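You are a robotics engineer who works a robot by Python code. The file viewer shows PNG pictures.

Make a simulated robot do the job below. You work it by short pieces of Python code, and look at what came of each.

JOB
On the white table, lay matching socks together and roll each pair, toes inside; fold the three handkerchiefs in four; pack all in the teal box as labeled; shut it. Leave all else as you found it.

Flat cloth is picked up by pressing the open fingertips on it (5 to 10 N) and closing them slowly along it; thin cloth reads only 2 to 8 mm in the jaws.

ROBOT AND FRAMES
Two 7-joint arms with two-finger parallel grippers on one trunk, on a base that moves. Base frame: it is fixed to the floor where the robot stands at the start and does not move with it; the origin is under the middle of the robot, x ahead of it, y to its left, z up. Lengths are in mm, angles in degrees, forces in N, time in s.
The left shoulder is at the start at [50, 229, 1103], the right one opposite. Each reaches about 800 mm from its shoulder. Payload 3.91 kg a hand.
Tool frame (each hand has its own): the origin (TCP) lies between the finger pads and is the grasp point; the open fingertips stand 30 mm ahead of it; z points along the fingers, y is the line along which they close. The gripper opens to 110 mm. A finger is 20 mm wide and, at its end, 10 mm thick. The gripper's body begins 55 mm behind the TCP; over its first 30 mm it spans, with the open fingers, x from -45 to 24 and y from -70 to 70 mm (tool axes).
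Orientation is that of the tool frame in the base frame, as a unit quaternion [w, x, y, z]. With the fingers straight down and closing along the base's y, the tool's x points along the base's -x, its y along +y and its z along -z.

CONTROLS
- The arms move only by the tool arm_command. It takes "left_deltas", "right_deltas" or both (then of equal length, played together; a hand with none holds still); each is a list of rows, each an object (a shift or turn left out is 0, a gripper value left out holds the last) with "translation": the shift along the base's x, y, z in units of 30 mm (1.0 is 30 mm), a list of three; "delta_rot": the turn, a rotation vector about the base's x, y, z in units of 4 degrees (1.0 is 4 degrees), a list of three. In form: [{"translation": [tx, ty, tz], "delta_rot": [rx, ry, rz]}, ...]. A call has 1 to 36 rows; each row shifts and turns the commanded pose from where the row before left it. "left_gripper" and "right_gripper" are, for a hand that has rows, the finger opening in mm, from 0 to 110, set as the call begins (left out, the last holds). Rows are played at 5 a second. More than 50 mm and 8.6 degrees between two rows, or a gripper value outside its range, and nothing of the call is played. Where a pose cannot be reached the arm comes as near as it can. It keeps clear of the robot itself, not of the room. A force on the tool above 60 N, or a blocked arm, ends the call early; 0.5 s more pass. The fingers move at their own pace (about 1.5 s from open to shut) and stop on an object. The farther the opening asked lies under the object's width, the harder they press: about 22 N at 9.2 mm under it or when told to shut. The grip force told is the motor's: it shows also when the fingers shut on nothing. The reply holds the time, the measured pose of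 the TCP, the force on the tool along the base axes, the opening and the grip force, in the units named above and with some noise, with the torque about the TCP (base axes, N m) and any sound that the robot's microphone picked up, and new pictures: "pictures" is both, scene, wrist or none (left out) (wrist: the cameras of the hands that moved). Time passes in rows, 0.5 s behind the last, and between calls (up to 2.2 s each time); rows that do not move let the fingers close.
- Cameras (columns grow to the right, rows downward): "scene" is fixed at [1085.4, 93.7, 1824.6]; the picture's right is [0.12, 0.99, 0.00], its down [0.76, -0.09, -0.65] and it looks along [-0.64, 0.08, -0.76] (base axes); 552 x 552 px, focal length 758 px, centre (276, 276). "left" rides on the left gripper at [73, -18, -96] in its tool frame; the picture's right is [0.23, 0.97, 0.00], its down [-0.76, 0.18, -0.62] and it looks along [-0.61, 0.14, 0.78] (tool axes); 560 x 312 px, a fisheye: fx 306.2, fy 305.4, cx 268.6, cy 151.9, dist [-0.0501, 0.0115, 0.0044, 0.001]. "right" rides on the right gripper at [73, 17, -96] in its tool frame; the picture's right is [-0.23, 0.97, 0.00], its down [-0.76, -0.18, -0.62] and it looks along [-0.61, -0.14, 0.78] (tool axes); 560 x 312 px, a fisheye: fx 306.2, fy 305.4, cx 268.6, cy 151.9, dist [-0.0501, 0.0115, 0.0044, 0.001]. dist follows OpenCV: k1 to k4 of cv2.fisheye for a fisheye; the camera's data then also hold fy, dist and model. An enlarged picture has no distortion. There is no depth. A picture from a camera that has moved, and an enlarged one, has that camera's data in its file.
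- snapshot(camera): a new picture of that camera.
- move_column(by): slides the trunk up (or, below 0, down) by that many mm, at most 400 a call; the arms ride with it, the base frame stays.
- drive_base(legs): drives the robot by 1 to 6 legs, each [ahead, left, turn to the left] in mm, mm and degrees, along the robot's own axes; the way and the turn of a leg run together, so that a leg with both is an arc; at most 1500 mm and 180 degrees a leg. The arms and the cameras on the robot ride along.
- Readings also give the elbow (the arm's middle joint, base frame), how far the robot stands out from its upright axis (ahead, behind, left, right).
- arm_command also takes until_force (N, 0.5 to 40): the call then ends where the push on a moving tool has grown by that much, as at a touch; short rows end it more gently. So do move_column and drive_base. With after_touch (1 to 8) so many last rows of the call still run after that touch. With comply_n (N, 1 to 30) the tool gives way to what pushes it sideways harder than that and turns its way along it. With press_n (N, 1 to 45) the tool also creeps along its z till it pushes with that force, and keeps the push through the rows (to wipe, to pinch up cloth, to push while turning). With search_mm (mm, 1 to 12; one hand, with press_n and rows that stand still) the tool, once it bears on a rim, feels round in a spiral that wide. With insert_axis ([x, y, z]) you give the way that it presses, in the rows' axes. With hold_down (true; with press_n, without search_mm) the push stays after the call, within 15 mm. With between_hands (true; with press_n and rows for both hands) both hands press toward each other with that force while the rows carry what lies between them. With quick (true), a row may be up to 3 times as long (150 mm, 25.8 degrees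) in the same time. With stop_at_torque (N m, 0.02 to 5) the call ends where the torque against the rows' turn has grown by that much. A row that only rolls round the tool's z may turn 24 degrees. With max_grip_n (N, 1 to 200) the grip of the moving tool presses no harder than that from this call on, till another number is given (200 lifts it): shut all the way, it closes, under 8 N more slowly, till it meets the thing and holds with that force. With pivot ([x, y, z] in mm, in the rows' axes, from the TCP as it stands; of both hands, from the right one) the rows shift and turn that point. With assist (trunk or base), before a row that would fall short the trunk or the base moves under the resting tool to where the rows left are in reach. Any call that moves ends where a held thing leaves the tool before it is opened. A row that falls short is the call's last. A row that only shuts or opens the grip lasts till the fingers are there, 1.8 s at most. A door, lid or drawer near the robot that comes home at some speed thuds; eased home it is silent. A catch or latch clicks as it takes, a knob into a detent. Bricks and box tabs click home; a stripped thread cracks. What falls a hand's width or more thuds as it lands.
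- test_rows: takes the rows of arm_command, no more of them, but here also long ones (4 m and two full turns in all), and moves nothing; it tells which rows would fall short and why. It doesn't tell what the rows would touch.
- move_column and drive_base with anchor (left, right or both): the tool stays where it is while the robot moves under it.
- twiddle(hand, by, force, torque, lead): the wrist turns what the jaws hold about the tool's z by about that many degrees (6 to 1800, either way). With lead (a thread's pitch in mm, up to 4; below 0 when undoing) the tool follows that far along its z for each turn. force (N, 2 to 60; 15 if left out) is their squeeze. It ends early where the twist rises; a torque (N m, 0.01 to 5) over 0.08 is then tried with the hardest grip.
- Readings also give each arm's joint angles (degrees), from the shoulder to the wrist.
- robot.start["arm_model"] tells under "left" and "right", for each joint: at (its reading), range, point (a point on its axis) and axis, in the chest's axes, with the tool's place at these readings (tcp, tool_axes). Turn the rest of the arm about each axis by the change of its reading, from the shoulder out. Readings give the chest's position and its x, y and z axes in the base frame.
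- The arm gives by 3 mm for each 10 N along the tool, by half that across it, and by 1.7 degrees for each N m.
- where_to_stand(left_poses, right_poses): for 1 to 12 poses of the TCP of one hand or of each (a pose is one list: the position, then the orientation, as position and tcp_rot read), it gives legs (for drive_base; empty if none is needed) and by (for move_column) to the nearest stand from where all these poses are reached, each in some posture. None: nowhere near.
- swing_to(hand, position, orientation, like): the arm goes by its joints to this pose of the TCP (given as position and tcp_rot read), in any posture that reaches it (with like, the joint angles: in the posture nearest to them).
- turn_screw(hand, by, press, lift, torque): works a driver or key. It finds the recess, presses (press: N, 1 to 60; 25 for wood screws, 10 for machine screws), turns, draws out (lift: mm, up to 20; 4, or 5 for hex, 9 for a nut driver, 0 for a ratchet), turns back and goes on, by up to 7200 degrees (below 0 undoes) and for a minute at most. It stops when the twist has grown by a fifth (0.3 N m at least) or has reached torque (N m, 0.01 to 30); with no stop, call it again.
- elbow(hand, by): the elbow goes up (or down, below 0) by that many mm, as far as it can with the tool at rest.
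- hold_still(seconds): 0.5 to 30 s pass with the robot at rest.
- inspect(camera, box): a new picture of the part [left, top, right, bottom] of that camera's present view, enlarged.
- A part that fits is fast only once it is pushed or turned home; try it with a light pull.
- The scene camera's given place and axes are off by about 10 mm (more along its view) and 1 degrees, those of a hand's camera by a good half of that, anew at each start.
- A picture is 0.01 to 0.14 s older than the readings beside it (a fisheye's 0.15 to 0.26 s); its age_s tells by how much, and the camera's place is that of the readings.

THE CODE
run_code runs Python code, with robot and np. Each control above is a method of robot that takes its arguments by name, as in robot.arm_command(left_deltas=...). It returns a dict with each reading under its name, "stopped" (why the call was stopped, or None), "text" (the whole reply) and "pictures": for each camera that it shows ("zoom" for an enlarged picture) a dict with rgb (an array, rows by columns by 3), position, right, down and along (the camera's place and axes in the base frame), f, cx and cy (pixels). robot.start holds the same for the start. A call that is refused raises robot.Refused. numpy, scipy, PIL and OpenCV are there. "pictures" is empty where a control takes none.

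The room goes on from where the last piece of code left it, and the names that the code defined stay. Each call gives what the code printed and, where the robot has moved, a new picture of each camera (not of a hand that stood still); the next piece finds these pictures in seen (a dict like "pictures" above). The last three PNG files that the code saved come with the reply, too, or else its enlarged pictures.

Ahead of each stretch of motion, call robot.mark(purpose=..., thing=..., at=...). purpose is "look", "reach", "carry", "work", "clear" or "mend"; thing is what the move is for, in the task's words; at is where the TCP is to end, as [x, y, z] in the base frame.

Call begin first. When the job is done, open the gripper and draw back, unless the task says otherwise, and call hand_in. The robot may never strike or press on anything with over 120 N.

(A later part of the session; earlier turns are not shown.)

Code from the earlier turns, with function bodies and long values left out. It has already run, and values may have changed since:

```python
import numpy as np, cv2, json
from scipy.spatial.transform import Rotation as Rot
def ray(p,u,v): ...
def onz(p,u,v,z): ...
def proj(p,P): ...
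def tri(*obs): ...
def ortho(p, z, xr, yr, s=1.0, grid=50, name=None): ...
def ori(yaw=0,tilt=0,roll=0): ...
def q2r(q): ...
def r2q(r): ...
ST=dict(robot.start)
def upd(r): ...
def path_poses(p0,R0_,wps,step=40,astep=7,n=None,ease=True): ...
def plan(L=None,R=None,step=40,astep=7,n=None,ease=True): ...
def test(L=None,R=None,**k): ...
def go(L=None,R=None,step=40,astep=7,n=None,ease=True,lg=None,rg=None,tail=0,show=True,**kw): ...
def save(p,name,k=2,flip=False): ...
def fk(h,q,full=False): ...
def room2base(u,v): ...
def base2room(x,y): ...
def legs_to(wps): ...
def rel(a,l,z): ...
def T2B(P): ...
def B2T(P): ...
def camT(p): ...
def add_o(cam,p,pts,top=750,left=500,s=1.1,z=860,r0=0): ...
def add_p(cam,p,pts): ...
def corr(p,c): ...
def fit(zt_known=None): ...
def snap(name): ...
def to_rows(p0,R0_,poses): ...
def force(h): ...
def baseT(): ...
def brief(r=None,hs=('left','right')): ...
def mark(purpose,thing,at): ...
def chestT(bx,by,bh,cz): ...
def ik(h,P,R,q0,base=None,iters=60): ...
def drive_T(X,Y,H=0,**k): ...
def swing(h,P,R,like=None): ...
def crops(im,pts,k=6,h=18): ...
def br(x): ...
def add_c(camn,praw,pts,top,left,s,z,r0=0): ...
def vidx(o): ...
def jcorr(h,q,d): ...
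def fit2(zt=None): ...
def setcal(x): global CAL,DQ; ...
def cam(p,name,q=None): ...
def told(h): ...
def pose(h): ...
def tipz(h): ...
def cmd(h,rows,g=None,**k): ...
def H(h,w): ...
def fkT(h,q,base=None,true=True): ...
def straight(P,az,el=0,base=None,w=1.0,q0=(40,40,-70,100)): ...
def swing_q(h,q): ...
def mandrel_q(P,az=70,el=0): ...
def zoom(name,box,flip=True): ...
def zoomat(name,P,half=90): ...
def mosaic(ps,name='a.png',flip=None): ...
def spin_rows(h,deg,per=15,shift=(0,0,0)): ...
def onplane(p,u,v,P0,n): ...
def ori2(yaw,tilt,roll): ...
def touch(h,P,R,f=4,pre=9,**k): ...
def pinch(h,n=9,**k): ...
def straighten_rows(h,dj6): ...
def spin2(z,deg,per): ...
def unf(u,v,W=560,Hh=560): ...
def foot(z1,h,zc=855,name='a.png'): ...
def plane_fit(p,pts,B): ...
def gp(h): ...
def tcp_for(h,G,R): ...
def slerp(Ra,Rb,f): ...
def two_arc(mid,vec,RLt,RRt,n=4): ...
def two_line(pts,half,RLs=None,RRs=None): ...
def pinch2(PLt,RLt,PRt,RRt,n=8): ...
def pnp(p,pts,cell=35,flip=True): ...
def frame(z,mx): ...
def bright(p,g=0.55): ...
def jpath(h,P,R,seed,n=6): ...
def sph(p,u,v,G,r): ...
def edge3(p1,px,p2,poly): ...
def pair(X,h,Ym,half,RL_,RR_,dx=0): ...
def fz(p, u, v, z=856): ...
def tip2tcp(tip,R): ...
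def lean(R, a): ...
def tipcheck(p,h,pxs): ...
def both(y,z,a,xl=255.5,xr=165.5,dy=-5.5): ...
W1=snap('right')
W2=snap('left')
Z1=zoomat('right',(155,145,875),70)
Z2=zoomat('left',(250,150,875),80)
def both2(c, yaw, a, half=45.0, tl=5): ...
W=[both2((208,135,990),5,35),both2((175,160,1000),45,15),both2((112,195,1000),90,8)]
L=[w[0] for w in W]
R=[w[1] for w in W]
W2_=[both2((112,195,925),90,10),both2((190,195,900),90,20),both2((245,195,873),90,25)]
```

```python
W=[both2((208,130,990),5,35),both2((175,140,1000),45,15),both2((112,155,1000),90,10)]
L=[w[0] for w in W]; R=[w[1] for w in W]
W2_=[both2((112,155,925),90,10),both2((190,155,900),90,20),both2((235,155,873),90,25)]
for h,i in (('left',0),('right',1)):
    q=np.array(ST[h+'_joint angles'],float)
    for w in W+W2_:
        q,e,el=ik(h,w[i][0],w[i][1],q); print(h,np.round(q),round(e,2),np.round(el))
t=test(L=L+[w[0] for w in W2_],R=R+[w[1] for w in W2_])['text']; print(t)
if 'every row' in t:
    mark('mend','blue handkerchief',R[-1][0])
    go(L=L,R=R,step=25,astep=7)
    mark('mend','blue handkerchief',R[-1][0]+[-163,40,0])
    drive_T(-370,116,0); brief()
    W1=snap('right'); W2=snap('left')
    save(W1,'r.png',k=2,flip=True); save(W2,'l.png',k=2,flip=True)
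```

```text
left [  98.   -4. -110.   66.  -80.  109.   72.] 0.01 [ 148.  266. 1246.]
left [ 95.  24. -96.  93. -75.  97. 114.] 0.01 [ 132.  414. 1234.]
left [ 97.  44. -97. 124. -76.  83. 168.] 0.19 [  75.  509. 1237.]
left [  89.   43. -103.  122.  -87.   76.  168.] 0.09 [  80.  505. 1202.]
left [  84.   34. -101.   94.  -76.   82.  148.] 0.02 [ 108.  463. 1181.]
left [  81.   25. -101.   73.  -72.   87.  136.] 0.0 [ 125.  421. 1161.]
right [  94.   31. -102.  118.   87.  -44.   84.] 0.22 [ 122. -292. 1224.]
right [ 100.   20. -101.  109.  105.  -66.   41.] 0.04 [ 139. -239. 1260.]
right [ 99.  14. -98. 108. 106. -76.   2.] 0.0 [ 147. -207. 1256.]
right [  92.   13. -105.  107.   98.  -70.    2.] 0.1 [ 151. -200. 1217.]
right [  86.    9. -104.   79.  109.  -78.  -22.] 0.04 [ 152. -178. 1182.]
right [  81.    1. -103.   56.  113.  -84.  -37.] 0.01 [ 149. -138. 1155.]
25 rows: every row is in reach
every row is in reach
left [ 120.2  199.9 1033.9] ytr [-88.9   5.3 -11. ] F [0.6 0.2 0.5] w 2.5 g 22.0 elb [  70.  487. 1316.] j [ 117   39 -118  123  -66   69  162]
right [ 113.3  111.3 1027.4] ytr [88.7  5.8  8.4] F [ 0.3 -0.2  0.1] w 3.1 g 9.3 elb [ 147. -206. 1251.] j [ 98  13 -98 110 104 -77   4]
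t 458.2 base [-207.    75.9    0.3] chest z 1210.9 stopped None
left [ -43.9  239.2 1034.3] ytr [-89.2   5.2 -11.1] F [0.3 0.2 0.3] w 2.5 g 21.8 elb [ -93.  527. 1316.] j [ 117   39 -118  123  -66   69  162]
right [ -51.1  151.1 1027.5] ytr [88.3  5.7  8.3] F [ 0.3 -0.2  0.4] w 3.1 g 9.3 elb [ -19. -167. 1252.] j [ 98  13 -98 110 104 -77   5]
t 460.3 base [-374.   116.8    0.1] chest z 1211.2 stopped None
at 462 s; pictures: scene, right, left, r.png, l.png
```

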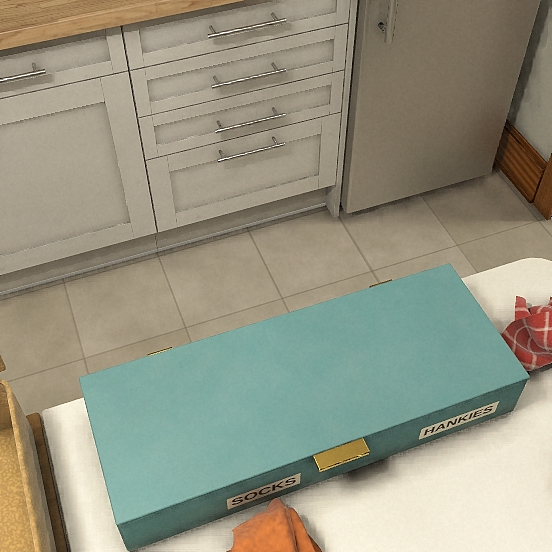

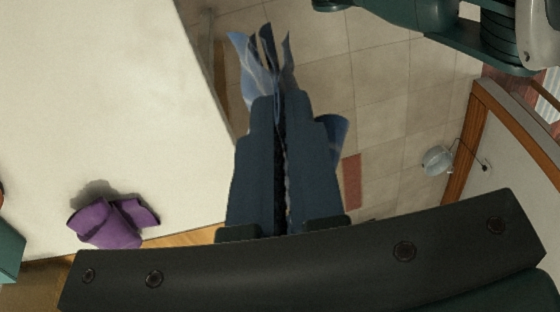

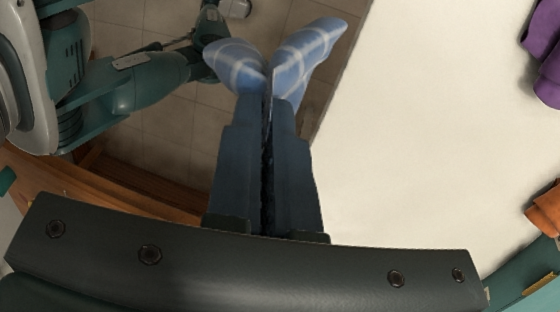

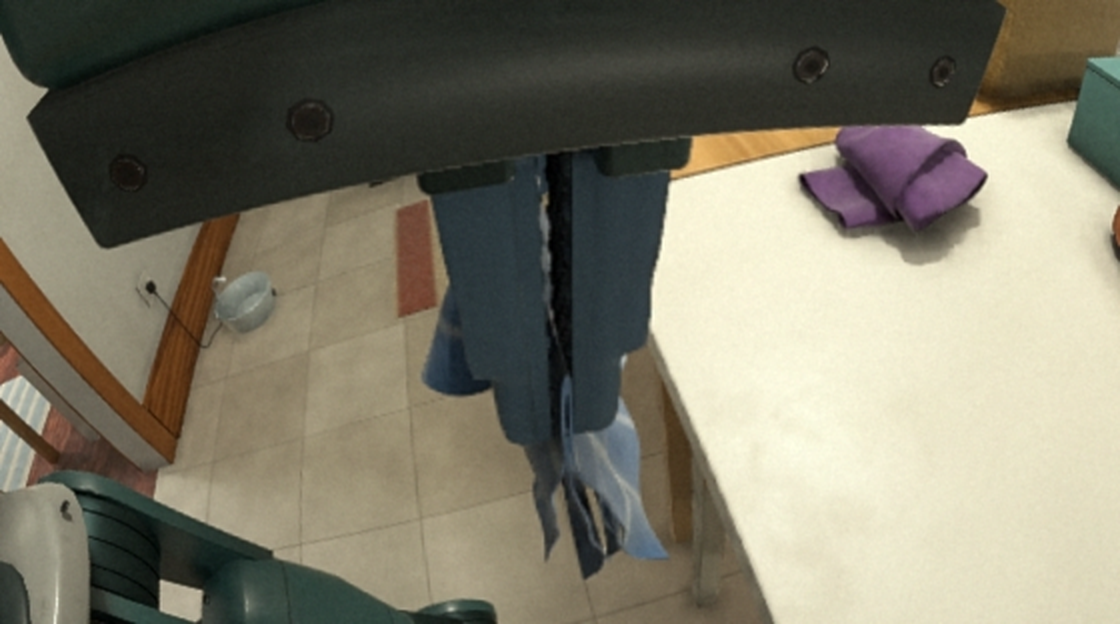

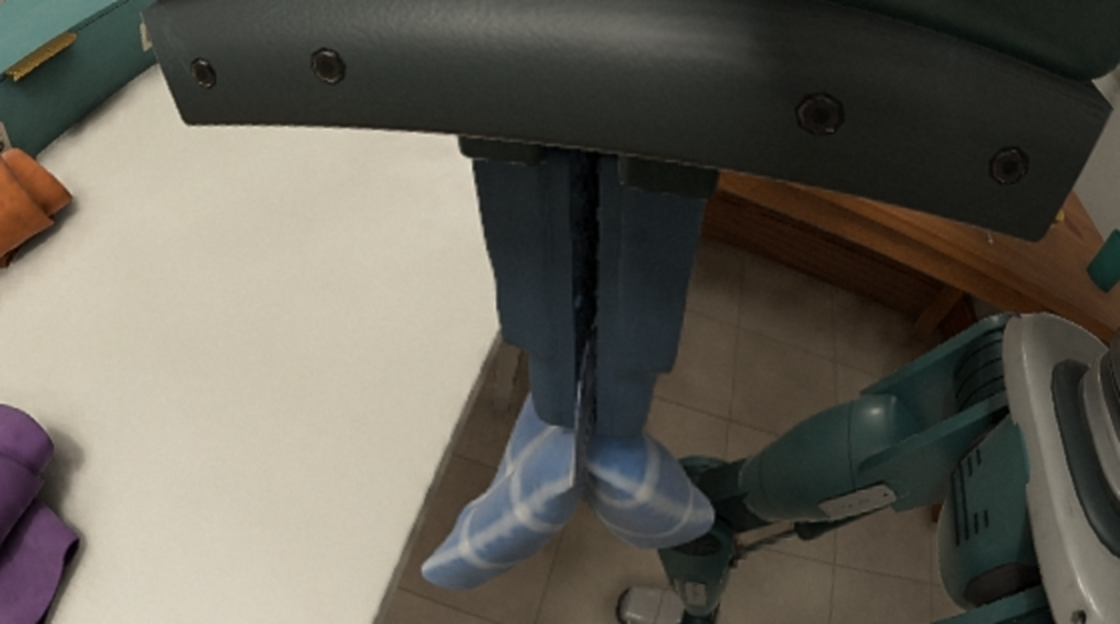

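```python
W=[both2((-50,195,960),89.5,10),both2((-48,195,912),90,14),both2((-10,195,895),90,22),both2((30,195,882),90,27),both2((62,195,874),90,28)]
L=[w[0] for w in W]; R=[w[1] for w in W]
t=test(L=L,R=R)['text']; print(t)
if 'every row' in t:
    mark('work','blue handkerchief',R[-1][0])
    go(L=L,R=R,step=14,astep=5,tail=1)
    W1=snap('right'); W2=snap('left')
    save(W1,'r.png',k=2,flip=True); save(W2,'l.png',k=2,flip=True)
```

```text
7 rows: every row is in reach
every row is in reach
left [ 78.3 242.4 899.8] ytr [-87.8   4.7 -27.7] F [-0.2 -6.3  0.7] w 2.5 g 21.7 elb [ -28.  443. 1202.] j [  90   22 -119   73  -57   80  131]
right [ 73.8 146.8 897.3] ytr [87.5  4.7 27.6] F [0.1 6.3 0.3] w 3.1 g 9.3 elb [ -21.  -97. 1143.] j [  78    0 -100   54  111  -88  -37]
t 466.2 base [-374.5  116.9    0. ] chest z 1211.9 stopped None
at 466 s; pictures: scene, right, left, r.png, l.png
```

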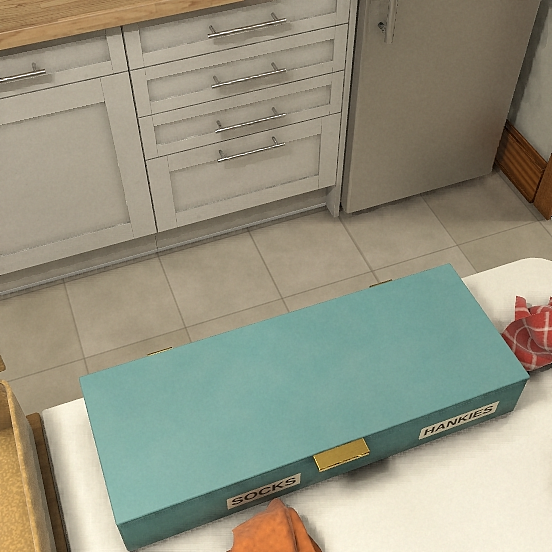

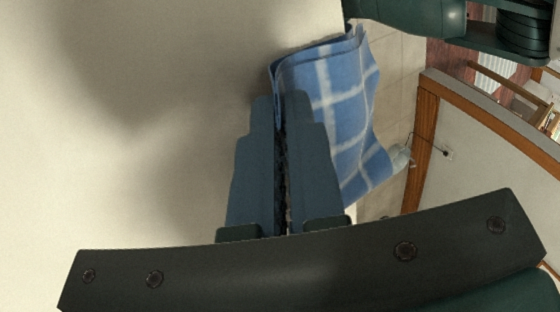

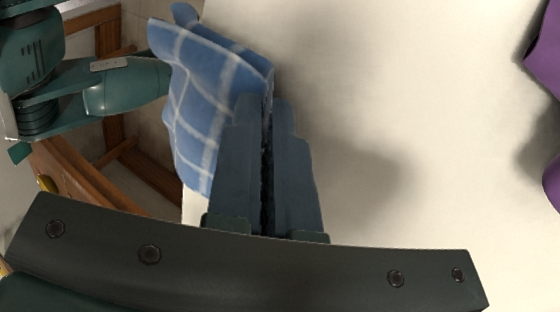

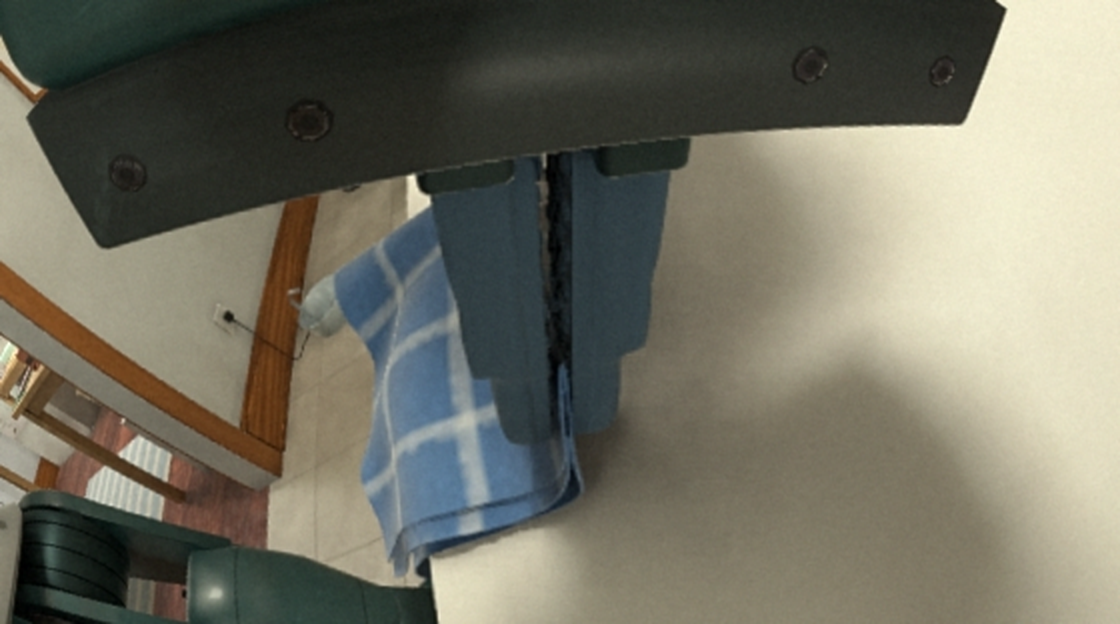

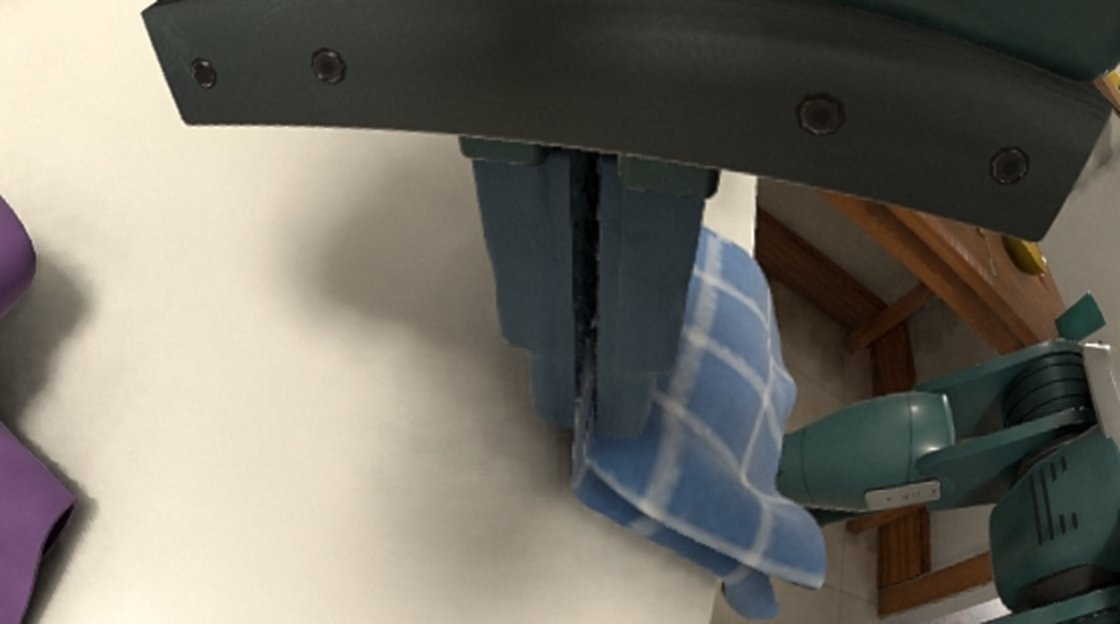

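```python
for px,z in [((430,558),855),((402,574),845),((424,575),840),((362,480),850),((334,273),865),((407,175),855)]: print('R',px,np.round(fz(W1,*px,z),1))
for px,z in [((722,580),855),((820,586),865),((775,615),850),((757,180),855),((795,395),850)]: print('L',px,np.round(fz(W2,*px,z),1))
print(tri((W1,559-334/2,311-273/2),(W2,559-820/2,311-586/2)))
Z1=zoomat('right',(10,135,858),70); Z2=zoomat('left',(10,255,860),70)
mosaic([bright(Z1,0.7),bright(Z2,0.7)],'a.png',flip=[True,True])
```

```text
R (430, 558) [  4.8 135.1 855. ]
R (402, 574) [-14.8 138.9 845. ]
R (424, 575) [-10.1 138.4 840. ]
R (362, 480) [-24.9 175.8 850. ]
R (334, 273) [-28.3 274.4 865. ]
R (407, 175) [  6.7 332.6 855. ]
L (722, 580) [  6.9 261.7 855. ]
L (820, 586) [-23.1 257.8 865. ]
L (775, 615) [-19.6 264.7 850. ]
L (757, 180) [  3.4  56.  855. ]
L (795, 395) [-22.9 176.1 850. ]
(array([-18.7, 260.7, 871.3]), [1.5, 1.5])
at 466 s; pictures: a.png
```

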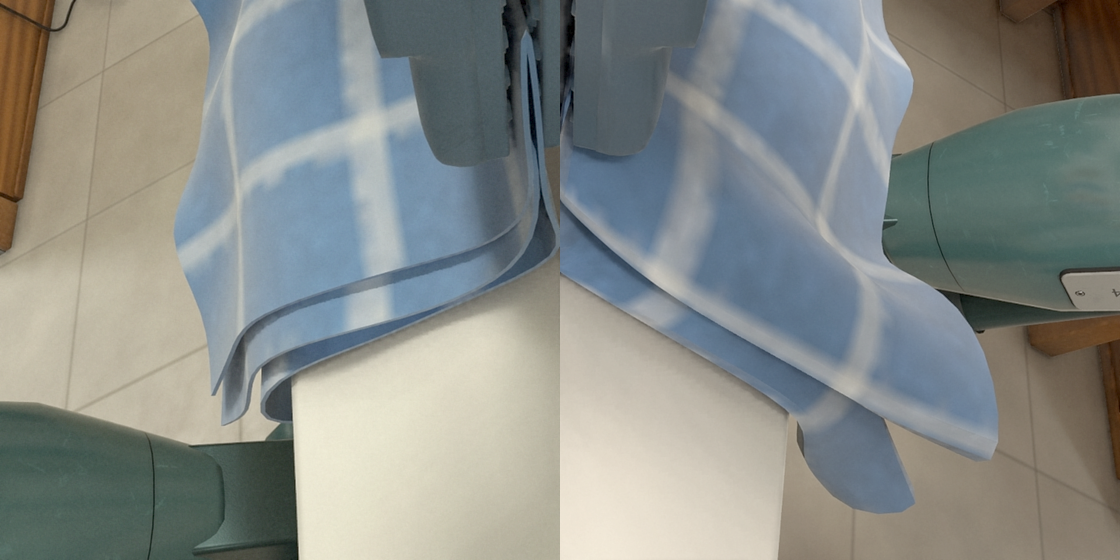

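```python
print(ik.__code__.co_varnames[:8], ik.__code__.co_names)
print(baseT(), ST['chest position'], ST['trunk travel left (down, up)'])
def flat_clamp(yaw,dip,side):
    # fingers point along yaw, dip below horizontal; closing direction in the vertical plane
    z=np.array([np.cos(np.radians(yaw))*np.cos(np.radians(dip)),np.sin(np.radians(yaw))*np.cos(np.radians(dip)),-np.sin(np.radians(dip))])
    mx=side*np.array([-np.sin(np.radians(yaw)),np.cos(np.radians(yaw)),0])
    return frame(z,mx)
b0=baseT()
def reach(h,P,R_,base,seeds):
    P=np.array(P,float)+[b0[0]-base[0],b0[1]-base[1],0]
    out=[]
    for s in seeds:
        q,e,el=ik(h,P,R_,np.array(s,float),iters=150)
        out.append((round(float(e),1),np.round(q).astype(int).tolist(),np.round(el+[base[0]-b0[0],base[1]-b0[1],0]).astype(int).tolist()))
    return min(out)
seedsR=[[93,32,-128,131,38,-72,26],[60,30,-79,98,134,-27,-72],[40,60,-80,130,90,-20,0],[30,50,-60,120,0,-40,0],[20,40,-40,120,-60,40,60]]
for base in [(-160,0),(-207,0),(-280,0),(-370,0)]:
  for y in (-100,-230,-330):
    for yaw,dip in [(0,30),(40,25)]:
        R_=flat_clamp(yaw,dip,1); P=np.array([-3,y,860])-R_.apply([0,0,30])
        print(base,y,yaw,dip,reach('right',P,R_,base,seedsR))
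for base in [(-140,0),(-170,0),(-207,0),(-250,0)]:
  for X in (520,620):
    for roll in (-25,-45):
        R_=ori2(90,0,roll); P=np.array([X,-70,885])-R_.apply([0,0,30])
        print('box',base,X,roll,reach('right',P,R_,base,seedsR[:2]))
```

```text
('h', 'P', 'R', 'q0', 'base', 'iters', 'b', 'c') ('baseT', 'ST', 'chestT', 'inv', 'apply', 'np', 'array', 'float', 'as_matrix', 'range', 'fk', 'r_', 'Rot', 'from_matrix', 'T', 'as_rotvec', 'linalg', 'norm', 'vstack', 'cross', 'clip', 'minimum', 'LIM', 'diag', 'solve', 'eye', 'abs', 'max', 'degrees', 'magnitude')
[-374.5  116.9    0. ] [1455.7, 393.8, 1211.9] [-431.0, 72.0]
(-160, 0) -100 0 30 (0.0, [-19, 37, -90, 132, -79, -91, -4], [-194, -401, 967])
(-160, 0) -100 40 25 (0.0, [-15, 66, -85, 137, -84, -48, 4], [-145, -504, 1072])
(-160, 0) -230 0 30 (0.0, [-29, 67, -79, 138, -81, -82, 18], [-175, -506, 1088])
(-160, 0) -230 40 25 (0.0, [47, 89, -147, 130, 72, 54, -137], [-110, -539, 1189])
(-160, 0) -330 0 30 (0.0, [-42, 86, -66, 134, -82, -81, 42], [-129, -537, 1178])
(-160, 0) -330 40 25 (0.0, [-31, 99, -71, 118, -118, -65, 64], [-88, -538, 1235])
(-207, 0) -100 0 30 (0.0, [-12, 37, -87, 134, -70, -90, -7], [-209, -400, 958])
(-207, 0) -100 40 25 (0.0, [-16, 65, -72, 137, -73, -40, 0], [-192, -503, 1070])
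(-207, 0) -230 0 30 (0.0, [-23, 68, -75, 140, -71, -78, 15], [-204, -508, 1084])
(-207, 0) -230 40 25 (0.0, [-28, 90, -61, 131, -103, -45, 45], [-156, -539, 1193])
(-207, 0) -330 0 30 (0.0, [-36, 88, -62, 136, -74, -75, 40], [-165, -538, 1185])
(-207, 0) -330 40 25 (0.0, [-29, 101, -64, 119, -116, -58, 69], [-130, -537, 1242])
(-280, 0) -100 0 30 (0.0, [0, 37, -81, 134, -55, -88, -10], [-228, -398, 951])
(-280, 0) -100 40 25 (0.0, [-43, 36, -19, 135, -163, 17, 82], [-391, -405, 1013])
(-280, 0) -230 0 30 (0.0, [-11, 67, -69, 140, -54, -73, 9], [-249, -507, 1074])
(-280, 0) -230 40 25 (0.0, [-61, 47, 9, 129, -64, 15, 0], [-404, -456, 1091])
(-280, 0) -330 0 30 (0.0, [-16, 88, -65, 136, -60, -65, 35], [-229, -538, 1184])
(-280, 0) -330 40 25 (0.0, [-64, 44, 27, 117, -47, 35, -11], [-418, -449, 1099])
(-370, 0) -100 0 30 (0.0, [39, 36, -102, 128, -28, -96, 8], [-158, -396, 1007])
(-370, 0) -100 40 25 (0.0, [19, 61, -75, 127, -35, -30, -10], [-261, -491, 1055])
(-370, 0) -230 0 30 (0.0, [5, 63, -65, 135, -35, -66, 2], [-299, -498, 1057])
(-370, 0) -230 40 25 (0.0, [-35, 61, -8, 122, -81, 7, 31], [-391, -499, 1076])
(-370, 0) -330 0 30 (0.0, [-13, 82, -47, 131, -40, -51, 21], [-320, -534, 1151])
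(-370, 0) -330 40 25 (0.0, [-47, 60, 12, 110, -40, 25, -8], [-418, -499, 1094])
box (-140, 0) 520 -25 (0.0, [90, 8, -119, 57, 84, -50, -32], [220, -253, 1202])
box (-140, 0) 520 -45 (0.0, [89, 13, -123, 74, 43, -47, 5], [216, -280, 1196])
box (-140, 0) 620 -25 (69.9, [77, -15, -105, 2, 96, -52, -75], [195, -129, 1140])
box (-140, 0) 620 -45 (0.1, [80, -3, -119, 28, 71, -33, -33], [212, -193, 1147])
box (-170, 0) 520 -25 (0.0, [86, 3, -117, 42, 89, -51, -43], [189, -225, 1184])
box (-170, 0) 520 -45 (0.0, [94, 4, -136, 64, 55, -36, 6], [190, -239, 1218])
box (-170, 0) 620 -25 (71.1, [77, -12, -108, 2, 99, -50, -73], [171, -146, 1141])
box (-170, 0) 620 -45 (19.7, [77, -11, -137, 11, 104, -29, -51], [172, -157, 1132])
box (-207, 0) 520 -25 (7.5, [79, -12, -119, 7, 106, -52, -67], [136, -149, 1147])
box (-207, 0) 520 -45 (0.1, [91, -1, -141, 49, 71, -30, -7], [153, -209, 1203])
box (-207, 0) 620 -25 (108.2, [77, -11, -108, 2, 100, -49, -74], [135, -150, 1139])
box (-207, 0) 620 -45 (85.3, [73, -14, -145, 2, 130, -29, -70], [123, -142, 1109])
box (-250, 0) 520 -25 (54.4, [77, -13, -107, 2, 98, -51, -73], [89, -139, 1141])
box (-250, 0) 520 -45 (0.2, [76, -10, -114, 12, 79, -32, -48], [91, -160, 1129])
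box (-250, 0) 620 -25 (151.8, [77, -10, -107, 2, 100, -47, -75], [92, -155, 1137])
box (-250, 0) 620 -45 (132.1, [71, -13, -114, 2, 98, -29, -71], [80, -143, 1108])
at 466 s; pictures: none, as the robot has not moved
```

```python
W=[both2((95,195,872),90,28,half=43),both2((120,195,869),90,28,half=43)]
L=[w[0] for w in W]; R=[w[1] for w in W]
W3_=[both2((140,195,880),90,22,half=45),both2((140,195,935),90,8,half=55)]
L3=[w[0] for w in W3_]; R3=[w[1] for w in W3_]
t=test(L=L+L3,R=R+R3)['text']; print(t)
q=np.array(ST['right_joint angles'],float)
for a,Ra in R+R3:
    q,e,el=ik('right',a,Ra,q); print(np.round(q),round(e,2))
```

```text
6 rows: every row is in reach
every row is in reach
[ 77.  -7. -99.  35. 111. -93. -47.] 0.02
[  75.  -20. -100.    7.  110.  -98.  -62.] 4.66
[  77.  -23. -101.    2.  109.  -96.  -65.] 1.96
[ 83. -23. -93.   2.  98. -95. -72.] 71.16
at 466 s; pictures: scene
```

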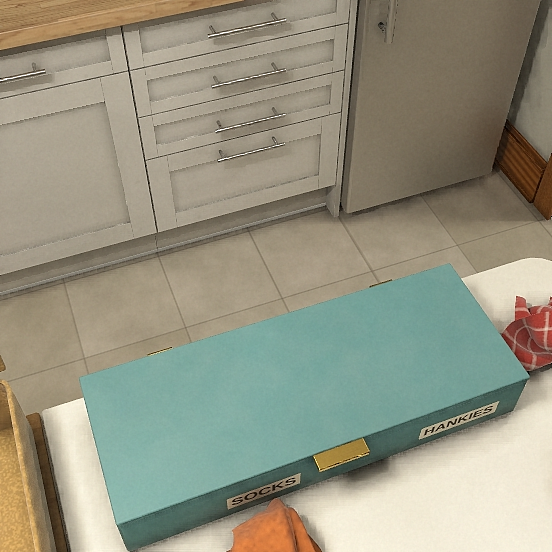

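```python
mark('carry','blue handkerchief',pose('right')[0]+[62,0,0])
drive_T(-312,116.9,0); brief()
W1=snap('right'); W2=snap('left')
save(W1,'r.png',k=2,flip=True); save(W2,'l.png',k=2,flip=True)
```

```text
left [139.9 241.8 899.8] ytr [-87.8   4.8 -27.9] F [ 0.1 -6.   0.7] w 2.5 g 21.6 elb [  35.  442. 1201.] j [  90   22 -118   72  -57   80  131]
right [135.8 146.1 897.5] ytr [87.4  4.5 27.5] F [0.3 5.8 0.4] w 3.1 g 9.4 elb [  40.  -97. 1143.] j [  78    0 -100   54  111  -88  -37]
t 467.7 base [-311.4  114.7   -0.2] chest z 1211.9 stopped None
at 468 s; pictures: scene, right, left, r.png, l.png
```

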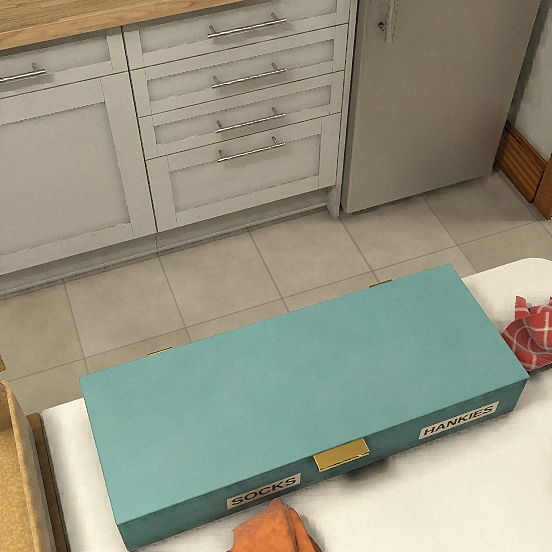

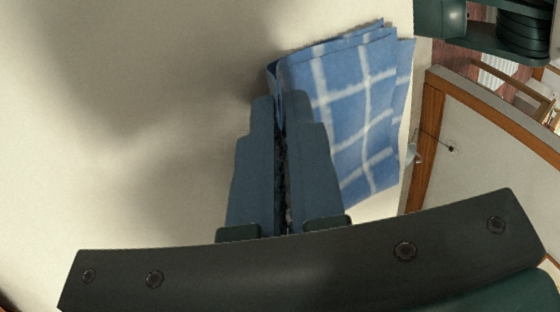

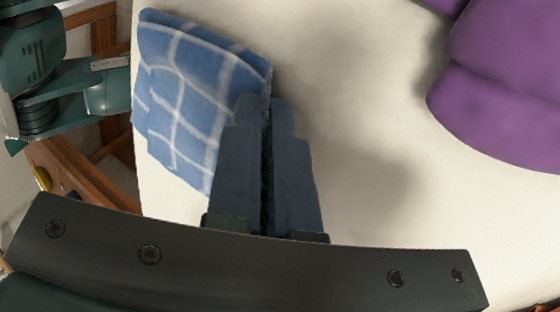

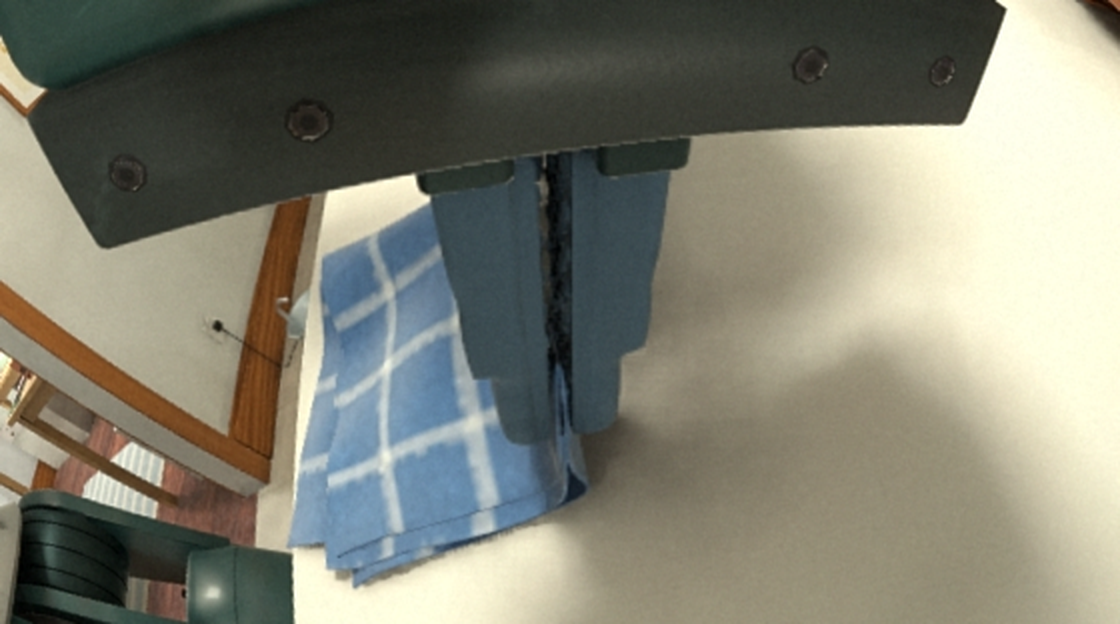

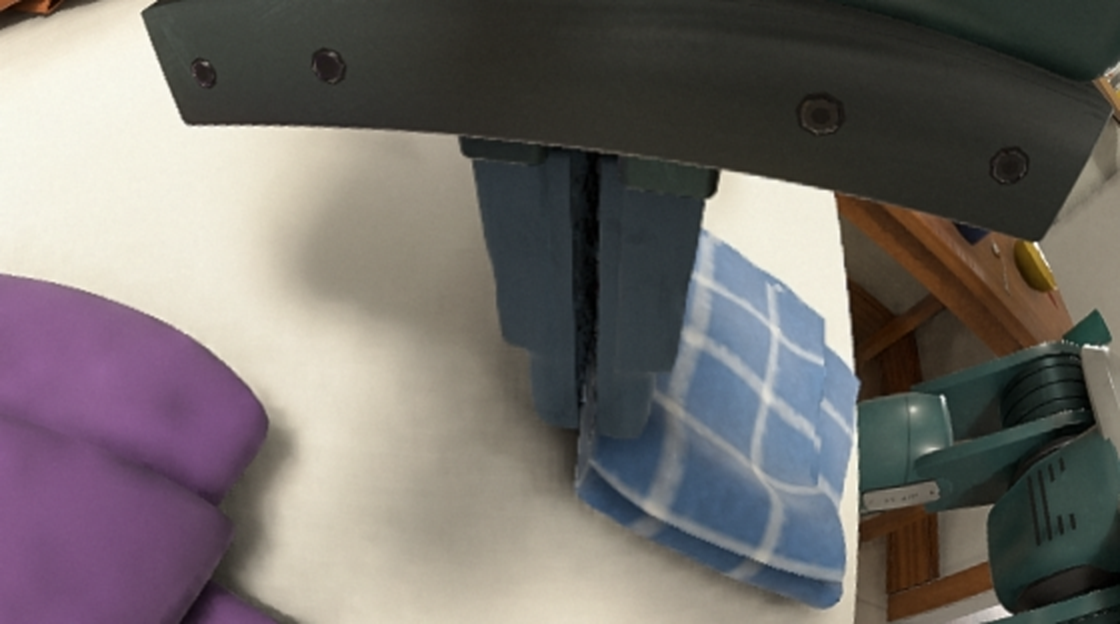

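```python
(PL_,RL1),(PR_,RR1)=pose('left'),pose('right')
mark('clear','blue handkerchief',PR_+[20,-20,75])
upd(robot.arm_command(left_deltas=[{}]*2,right_deltas=[{}]*2,left_gripper=22,right_gripper=22))
L=[(PL_+[24,0,12],RL1),(PL_+[22,25,80],ori(-90,5))]; R=[(PR_+[24,0,12],RR1),(PR_+[15,-45,80],ori(88,5))]
print(test(L=L,R=R)['text'])
go(L=L,R=R,step=16,tail=1)
W1=snap('right'); W2=snap('left')
save(W1,'r.png',k=2,flip=True); save(W2,'l.png',k=2,flip=True)
```

```text
7 rows: every row is in reach
every row is in reach
left [161.4 267.2 981.7] ytr [-89.8   5.3   0.1] F [0.1 0.6 0.1] w 21.6 g 0.1 elb [  -5.  508. 1279.] j [ 107   35 -121   99  -76   64  146]
right [150.2 102.3 979.9] ytr [88.1  5.   0.2] F [ 0.4 -0.1  0.2] w 22.1 g 0.1 elb [  41. -189. 1222.] j [  93   17 -102   91   95  -76  -16]
t 471.9 base [-311.1  114.6   -0.2] chest z 1210.0 stopped None
at 472 s; pictures: scene, right, left, r.png, l.png
```

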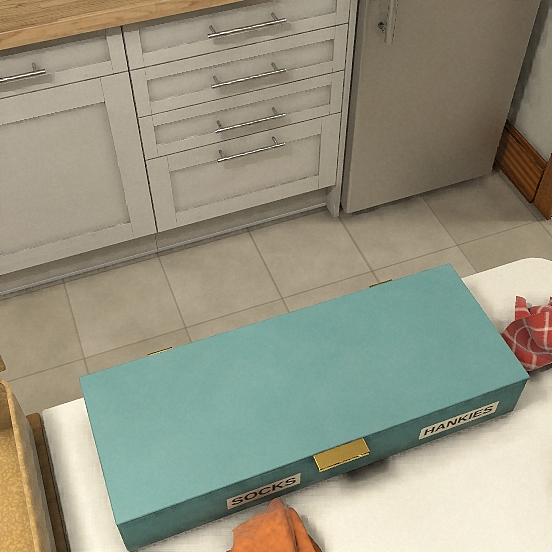

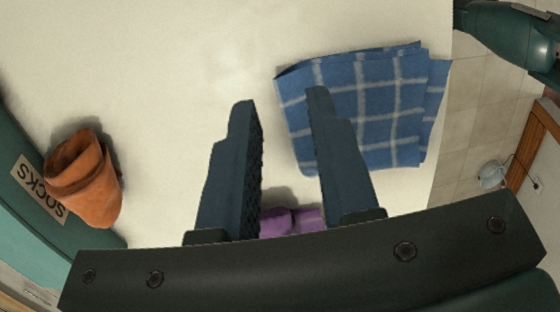

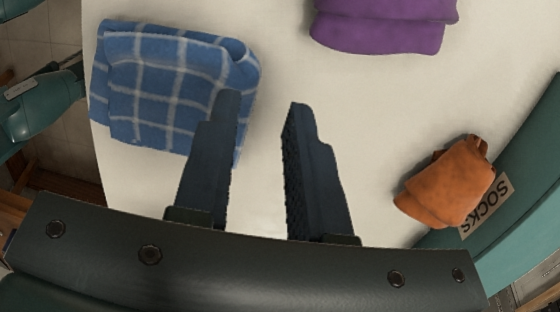

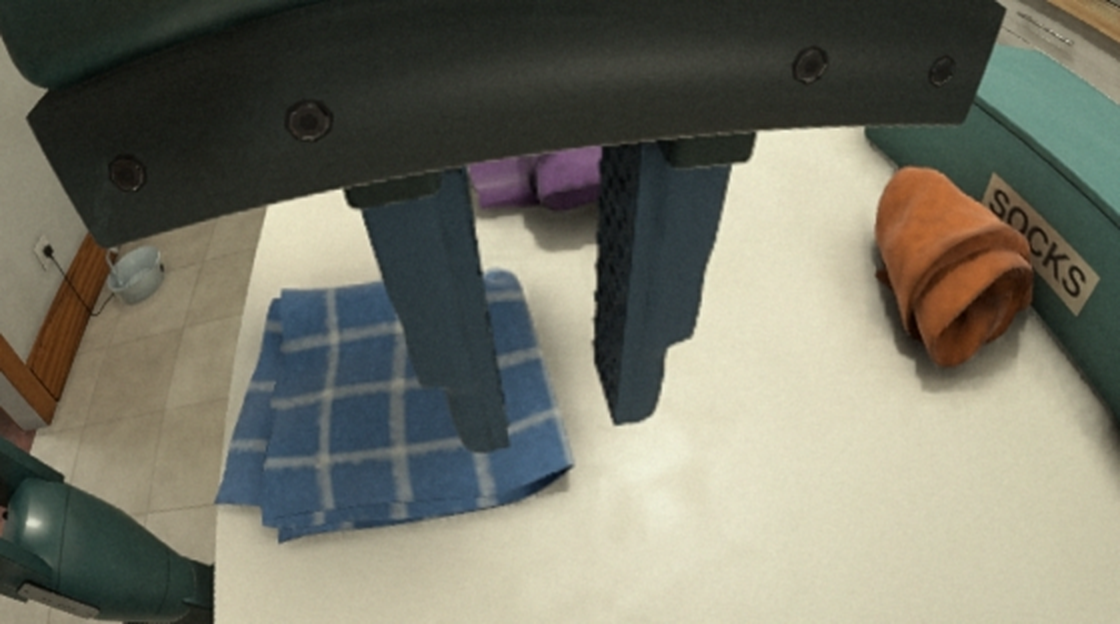

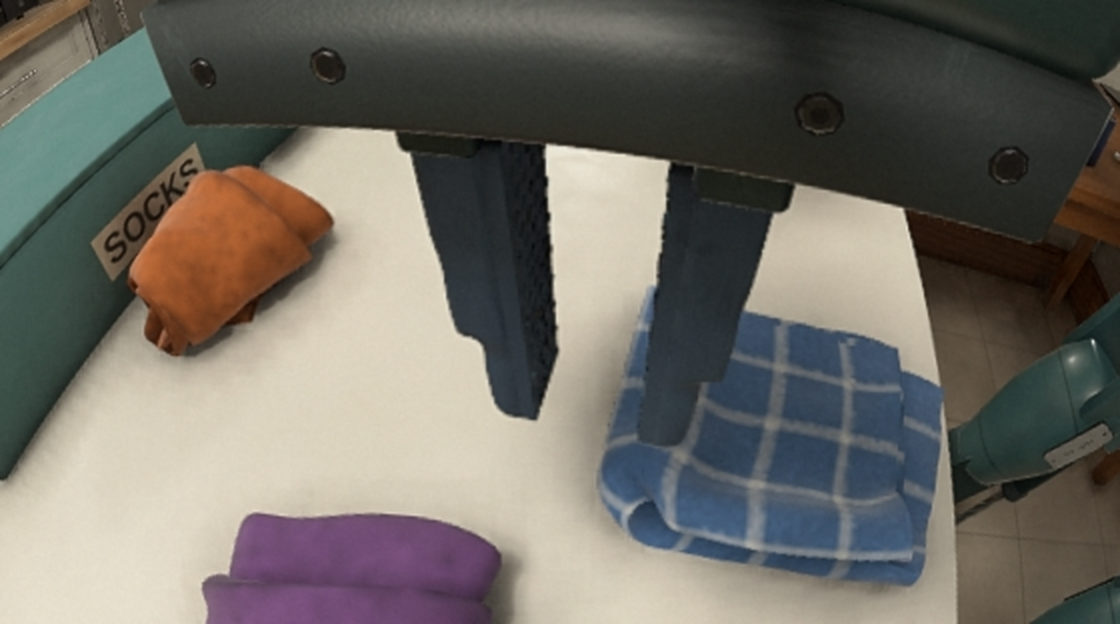

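```python
for px in [(217,501),(263,524),(281,541),(572,466),(515,272),(281,290),(270,300)]: print('R',px,np.round(fz(W1,*px,859),1))
for px in [(912,558),(917,583),(941,387),(897,350),(600,480),(640,542),(653,288)]: print('L',px,np.round(fz(W2,*px,862),1))
Z1=zoomat('right',(80,180,860),100); Z2=zoomat('left',(80,220,860),100)
mosaic([bright(Z1,0.7),bright(Z2,0.7)],'a.png',flip=[True,True])
```

```text
R (217, 501) [  5.1 155.7 859. ]
R (263, 524) [ 29.3 141.1 859. ]
R (281, 541) [ 37.8 132.  859. ]
R (572, 466) [160.6 140.8 859. ]
R (515, 272) [161.5 259.3 859. ]
R (281, 290) [ 30.3 285.5 859. ]
R (270, 300) [ 24.  279.1 859. ]
L (912, 558) [ 31.8 248.9 862. ]
L (917, 583) [ 29.5 259.9 862. ]
L (941, 387) [  6.7 154.8 862. ]
L (897, 350) [ 30.2 135.1 862. ]
L (600, 480) [162.5 235.4 862. ]
L (640, 542) [142.5 257.9 862. ]
L (653, 288) [160. 124. 862.]
at 472 s; pictures: a.png
```

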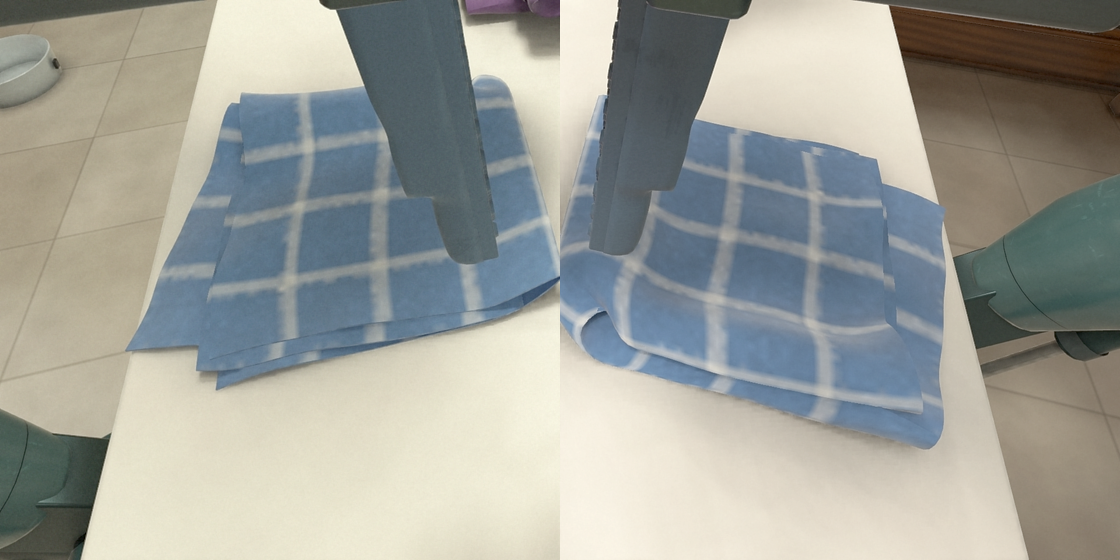

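```python
L=[((140,300,1060),ori(-85,30))]; R=[((135,0,1030),ori(45,0)),((116,-100,1050),ori(0,0))]
print(test(L=L,R=R)['text'])
mark('reach','yellow handkerchief',(220,-325,1050))
go(L=L,R=R,lg=40,rg=40,step=35,astep=8)
drive_T(-207,-110,0); brief()
W1=snap('right'); W2=snap('left')
save(W1,'r.png',k=2,flip=True); save(W2,'l.png',k=2,flip=True)
```

```text
16 rows: every row is in reach
every row is in reach
left [ 140.6  301.2 1060.6] ytr [-85.   29.3   0.1] F [ 0.3  0.5 -0.4] w 39.7 g 0.1 elb [ -85.  595. 1265.] j [ 109   58 -112  107  -62   60  135]
right [ 116.  -101.  1049.7] ytr [-0.1 -0.2  1.5] F [0.1 0.1 0.4] w 40.1 g 0.2 elb [ -62. -346. 1264.] j [ 106   52 -105  111  100  -85   57]
t 475.1 base [-311.1  114.6   -0.2] chest z 1211.8 stopped None
left [ 245.2   79.7 1060.3] ytr [-84.9  29.5   0.2] F [ 0.3  0.4 -0.3] w 39.7 g 0.1 elb [  20.  372. 1265.] j [ 109   58 -112  107  -62   60  135]
right [ 220.7 -322.3 1050.5] ytr [ 0.  -0.2  1.4] F [ 0.1 -0.1  0.4] w 40.1 g 0.1 elb [  44. -569. 1264.] j [ 106   52 -105  111  100  -85   57]
t 477.7 base [-204.  -109.1   -0.1] chest z 1211.4 stopped None
at 478 s; pictures: scene, right, left, r.png, l.png
```

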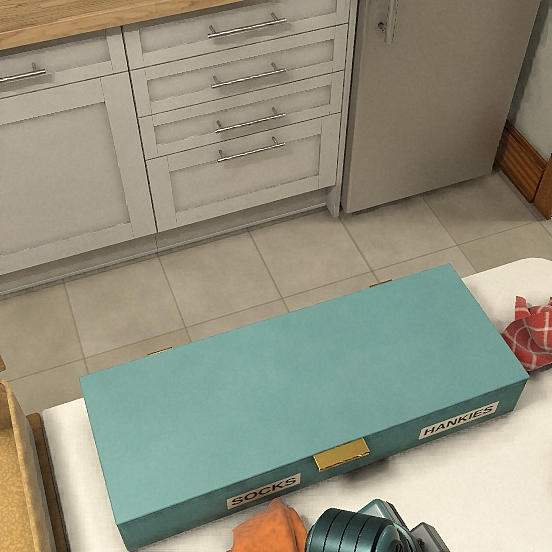

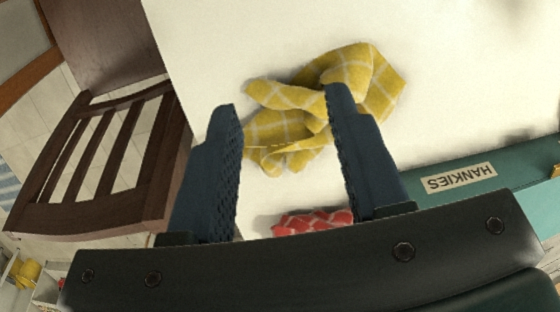

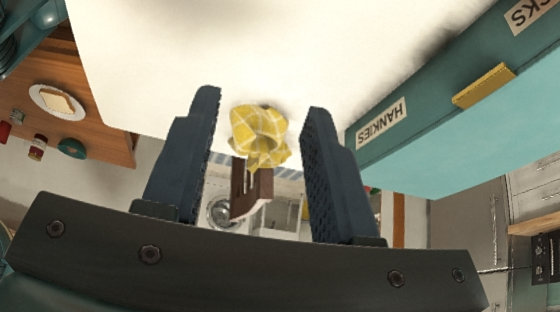

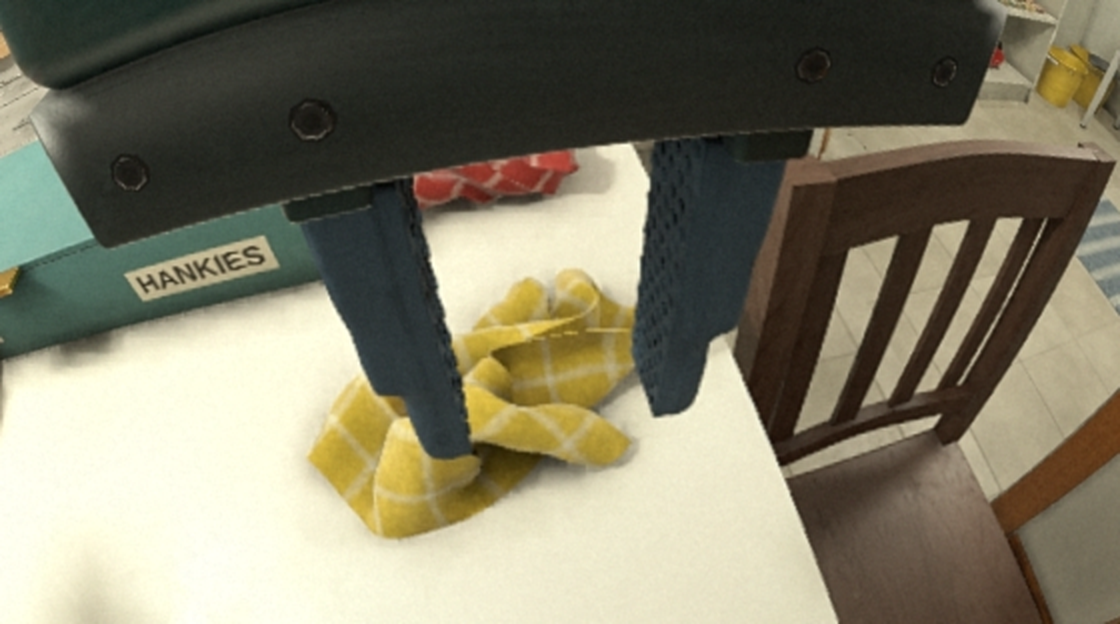

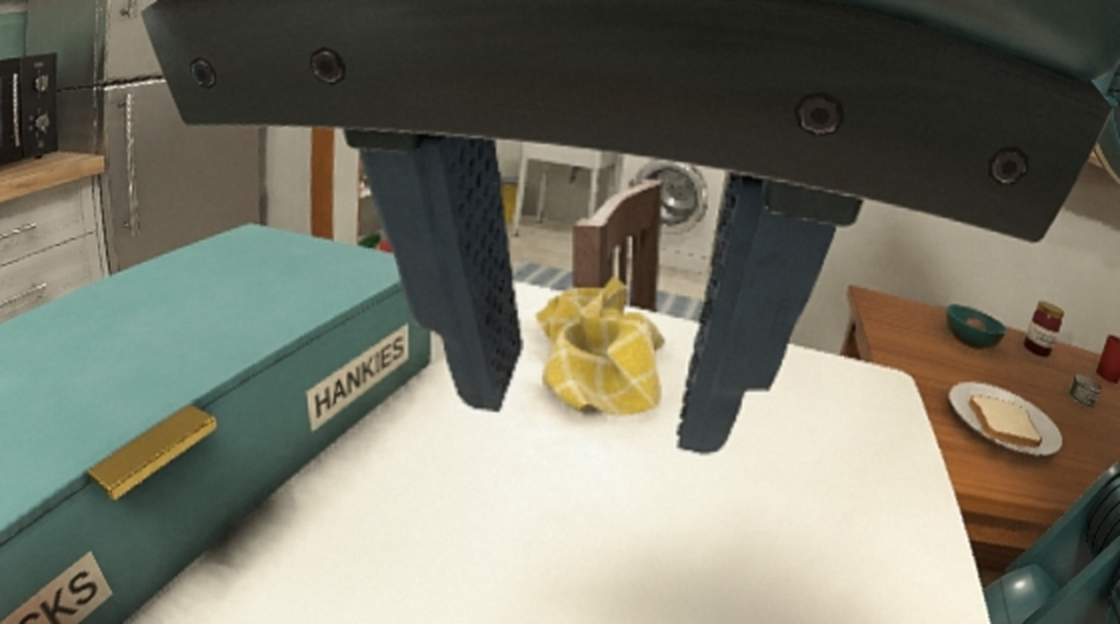

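```python
f2=lambda u,v:(559-(u-0.5)/2,311-(v-0.5)/2)
print('chair post',tri((W1,*f2(828,183)),(W2,*f2(600,228))), 'far end',tri((W1,*f2(1108,163)),(W2,*f2(660,183))))
for px in [(728,337),(790,478),(835,620),(632,145)]: print('edge',np.round(fz(W1,*px,855)))
Z1=zoomat('right',(330,-330,880),85); Z2=zoomat('left',(330,-310,885),42)
mosaic([Z1,Z2],'a.png',flip=[True,True])
```

```text
chair post (array([ 392.5, -525.6,  924.7]), [3.1, 3.1]) far end (array([ 374.8, -851.9,  940.5]), [4.9, 4.9])
edge [ 339. -445.  855.]
edge [ 241. -445.  855.]
edge [ 159. -439.  855.]
edge [ 541. -445.  855.]
at 478 s; pictures: a.png
```

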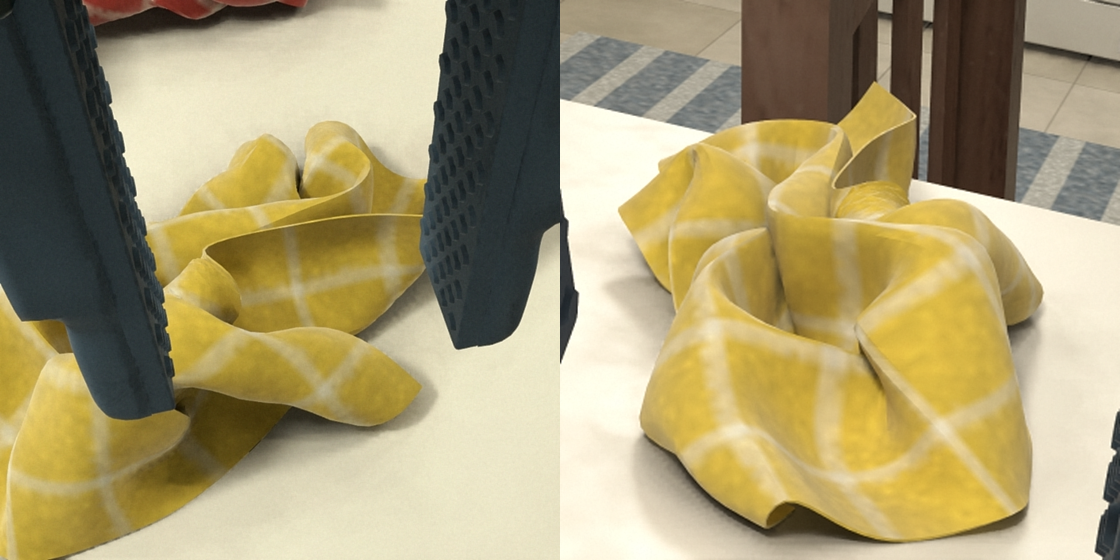

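```python
poly=[(272,188),(285,165),(305,145),(330,128),(355,117),(338,100),(317,82)]
for px in [(205,250),(250,233),(300,224),(360,217),(423,215)]:
    print(px,edge3(Z1,px,Z2,poly))
for px in [(317,82),(355,117),(282,122),(350,180)]:
    print(px,[np.round(onplane(Z2,*unf(*px),np.array([0,y,0.]),np.array([0,1.,0]))) for y in (-380,-400,-420,-440)])
for px in [(423,265),(350,335),(423,180),(375,160)]: print(px,np.round(onz(Z1,*unf(*px),857)),np.round(onz(Z1,*unf(*px),880)))
```

```text
(205, 250) (4.0, array([ 310., -305.,  934.]), array([355., 117.]))
(250, 233) (2.5, array([ 314., -319.,  930.]), array([355., 117.]))
(300, 224) (2.2, array([ 317., -334.,  924.]), array([354., 118.]))
(360, 217) (2.3, array([ 320., -354.,  918.]), array([355., 117.]))
(423, 215) (3.4, array([ 324., -376.,  910.]), array([355., 117.]))
(317, 82) [array([ 340., -380.,  919.]), array([ 345., -400.,  912.]), array([ 349., -420.,  905.]), array([ 353., -440.,  899.])]
(355, 117) [array([ 327., -380.,  910.]), array([ 331., -400.,  903.]), array([ 335., -420.,  896.]), array([ 338., -440.,  889.])]
(282, 122) [array([ 350., -380.,  904.]), array([ 354., -400.,  897.]), array([ 359., -420.,  889.]), array([ 363., -440.,  882.])]
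(350, 180) [array([ 326., -380.,  890.]), array([ 330., -400.,  882.]), array([ 333., -420.,  874.]), array([ 337., -440.,  867.])]
(423, 265) [ 335. -382.  857.] [ 320. -377.  880.]
(350, 335) [ 312. -348.  857.] [ 299. -345.  880.]
(423, 180) [ 375. -394.  857.] [ 357. -387.  880.]
(375, 160) [ 390. -378.  857.] [ 371. -372.  880.]
at 478 s; pictures: none, as the robot has not moved
```

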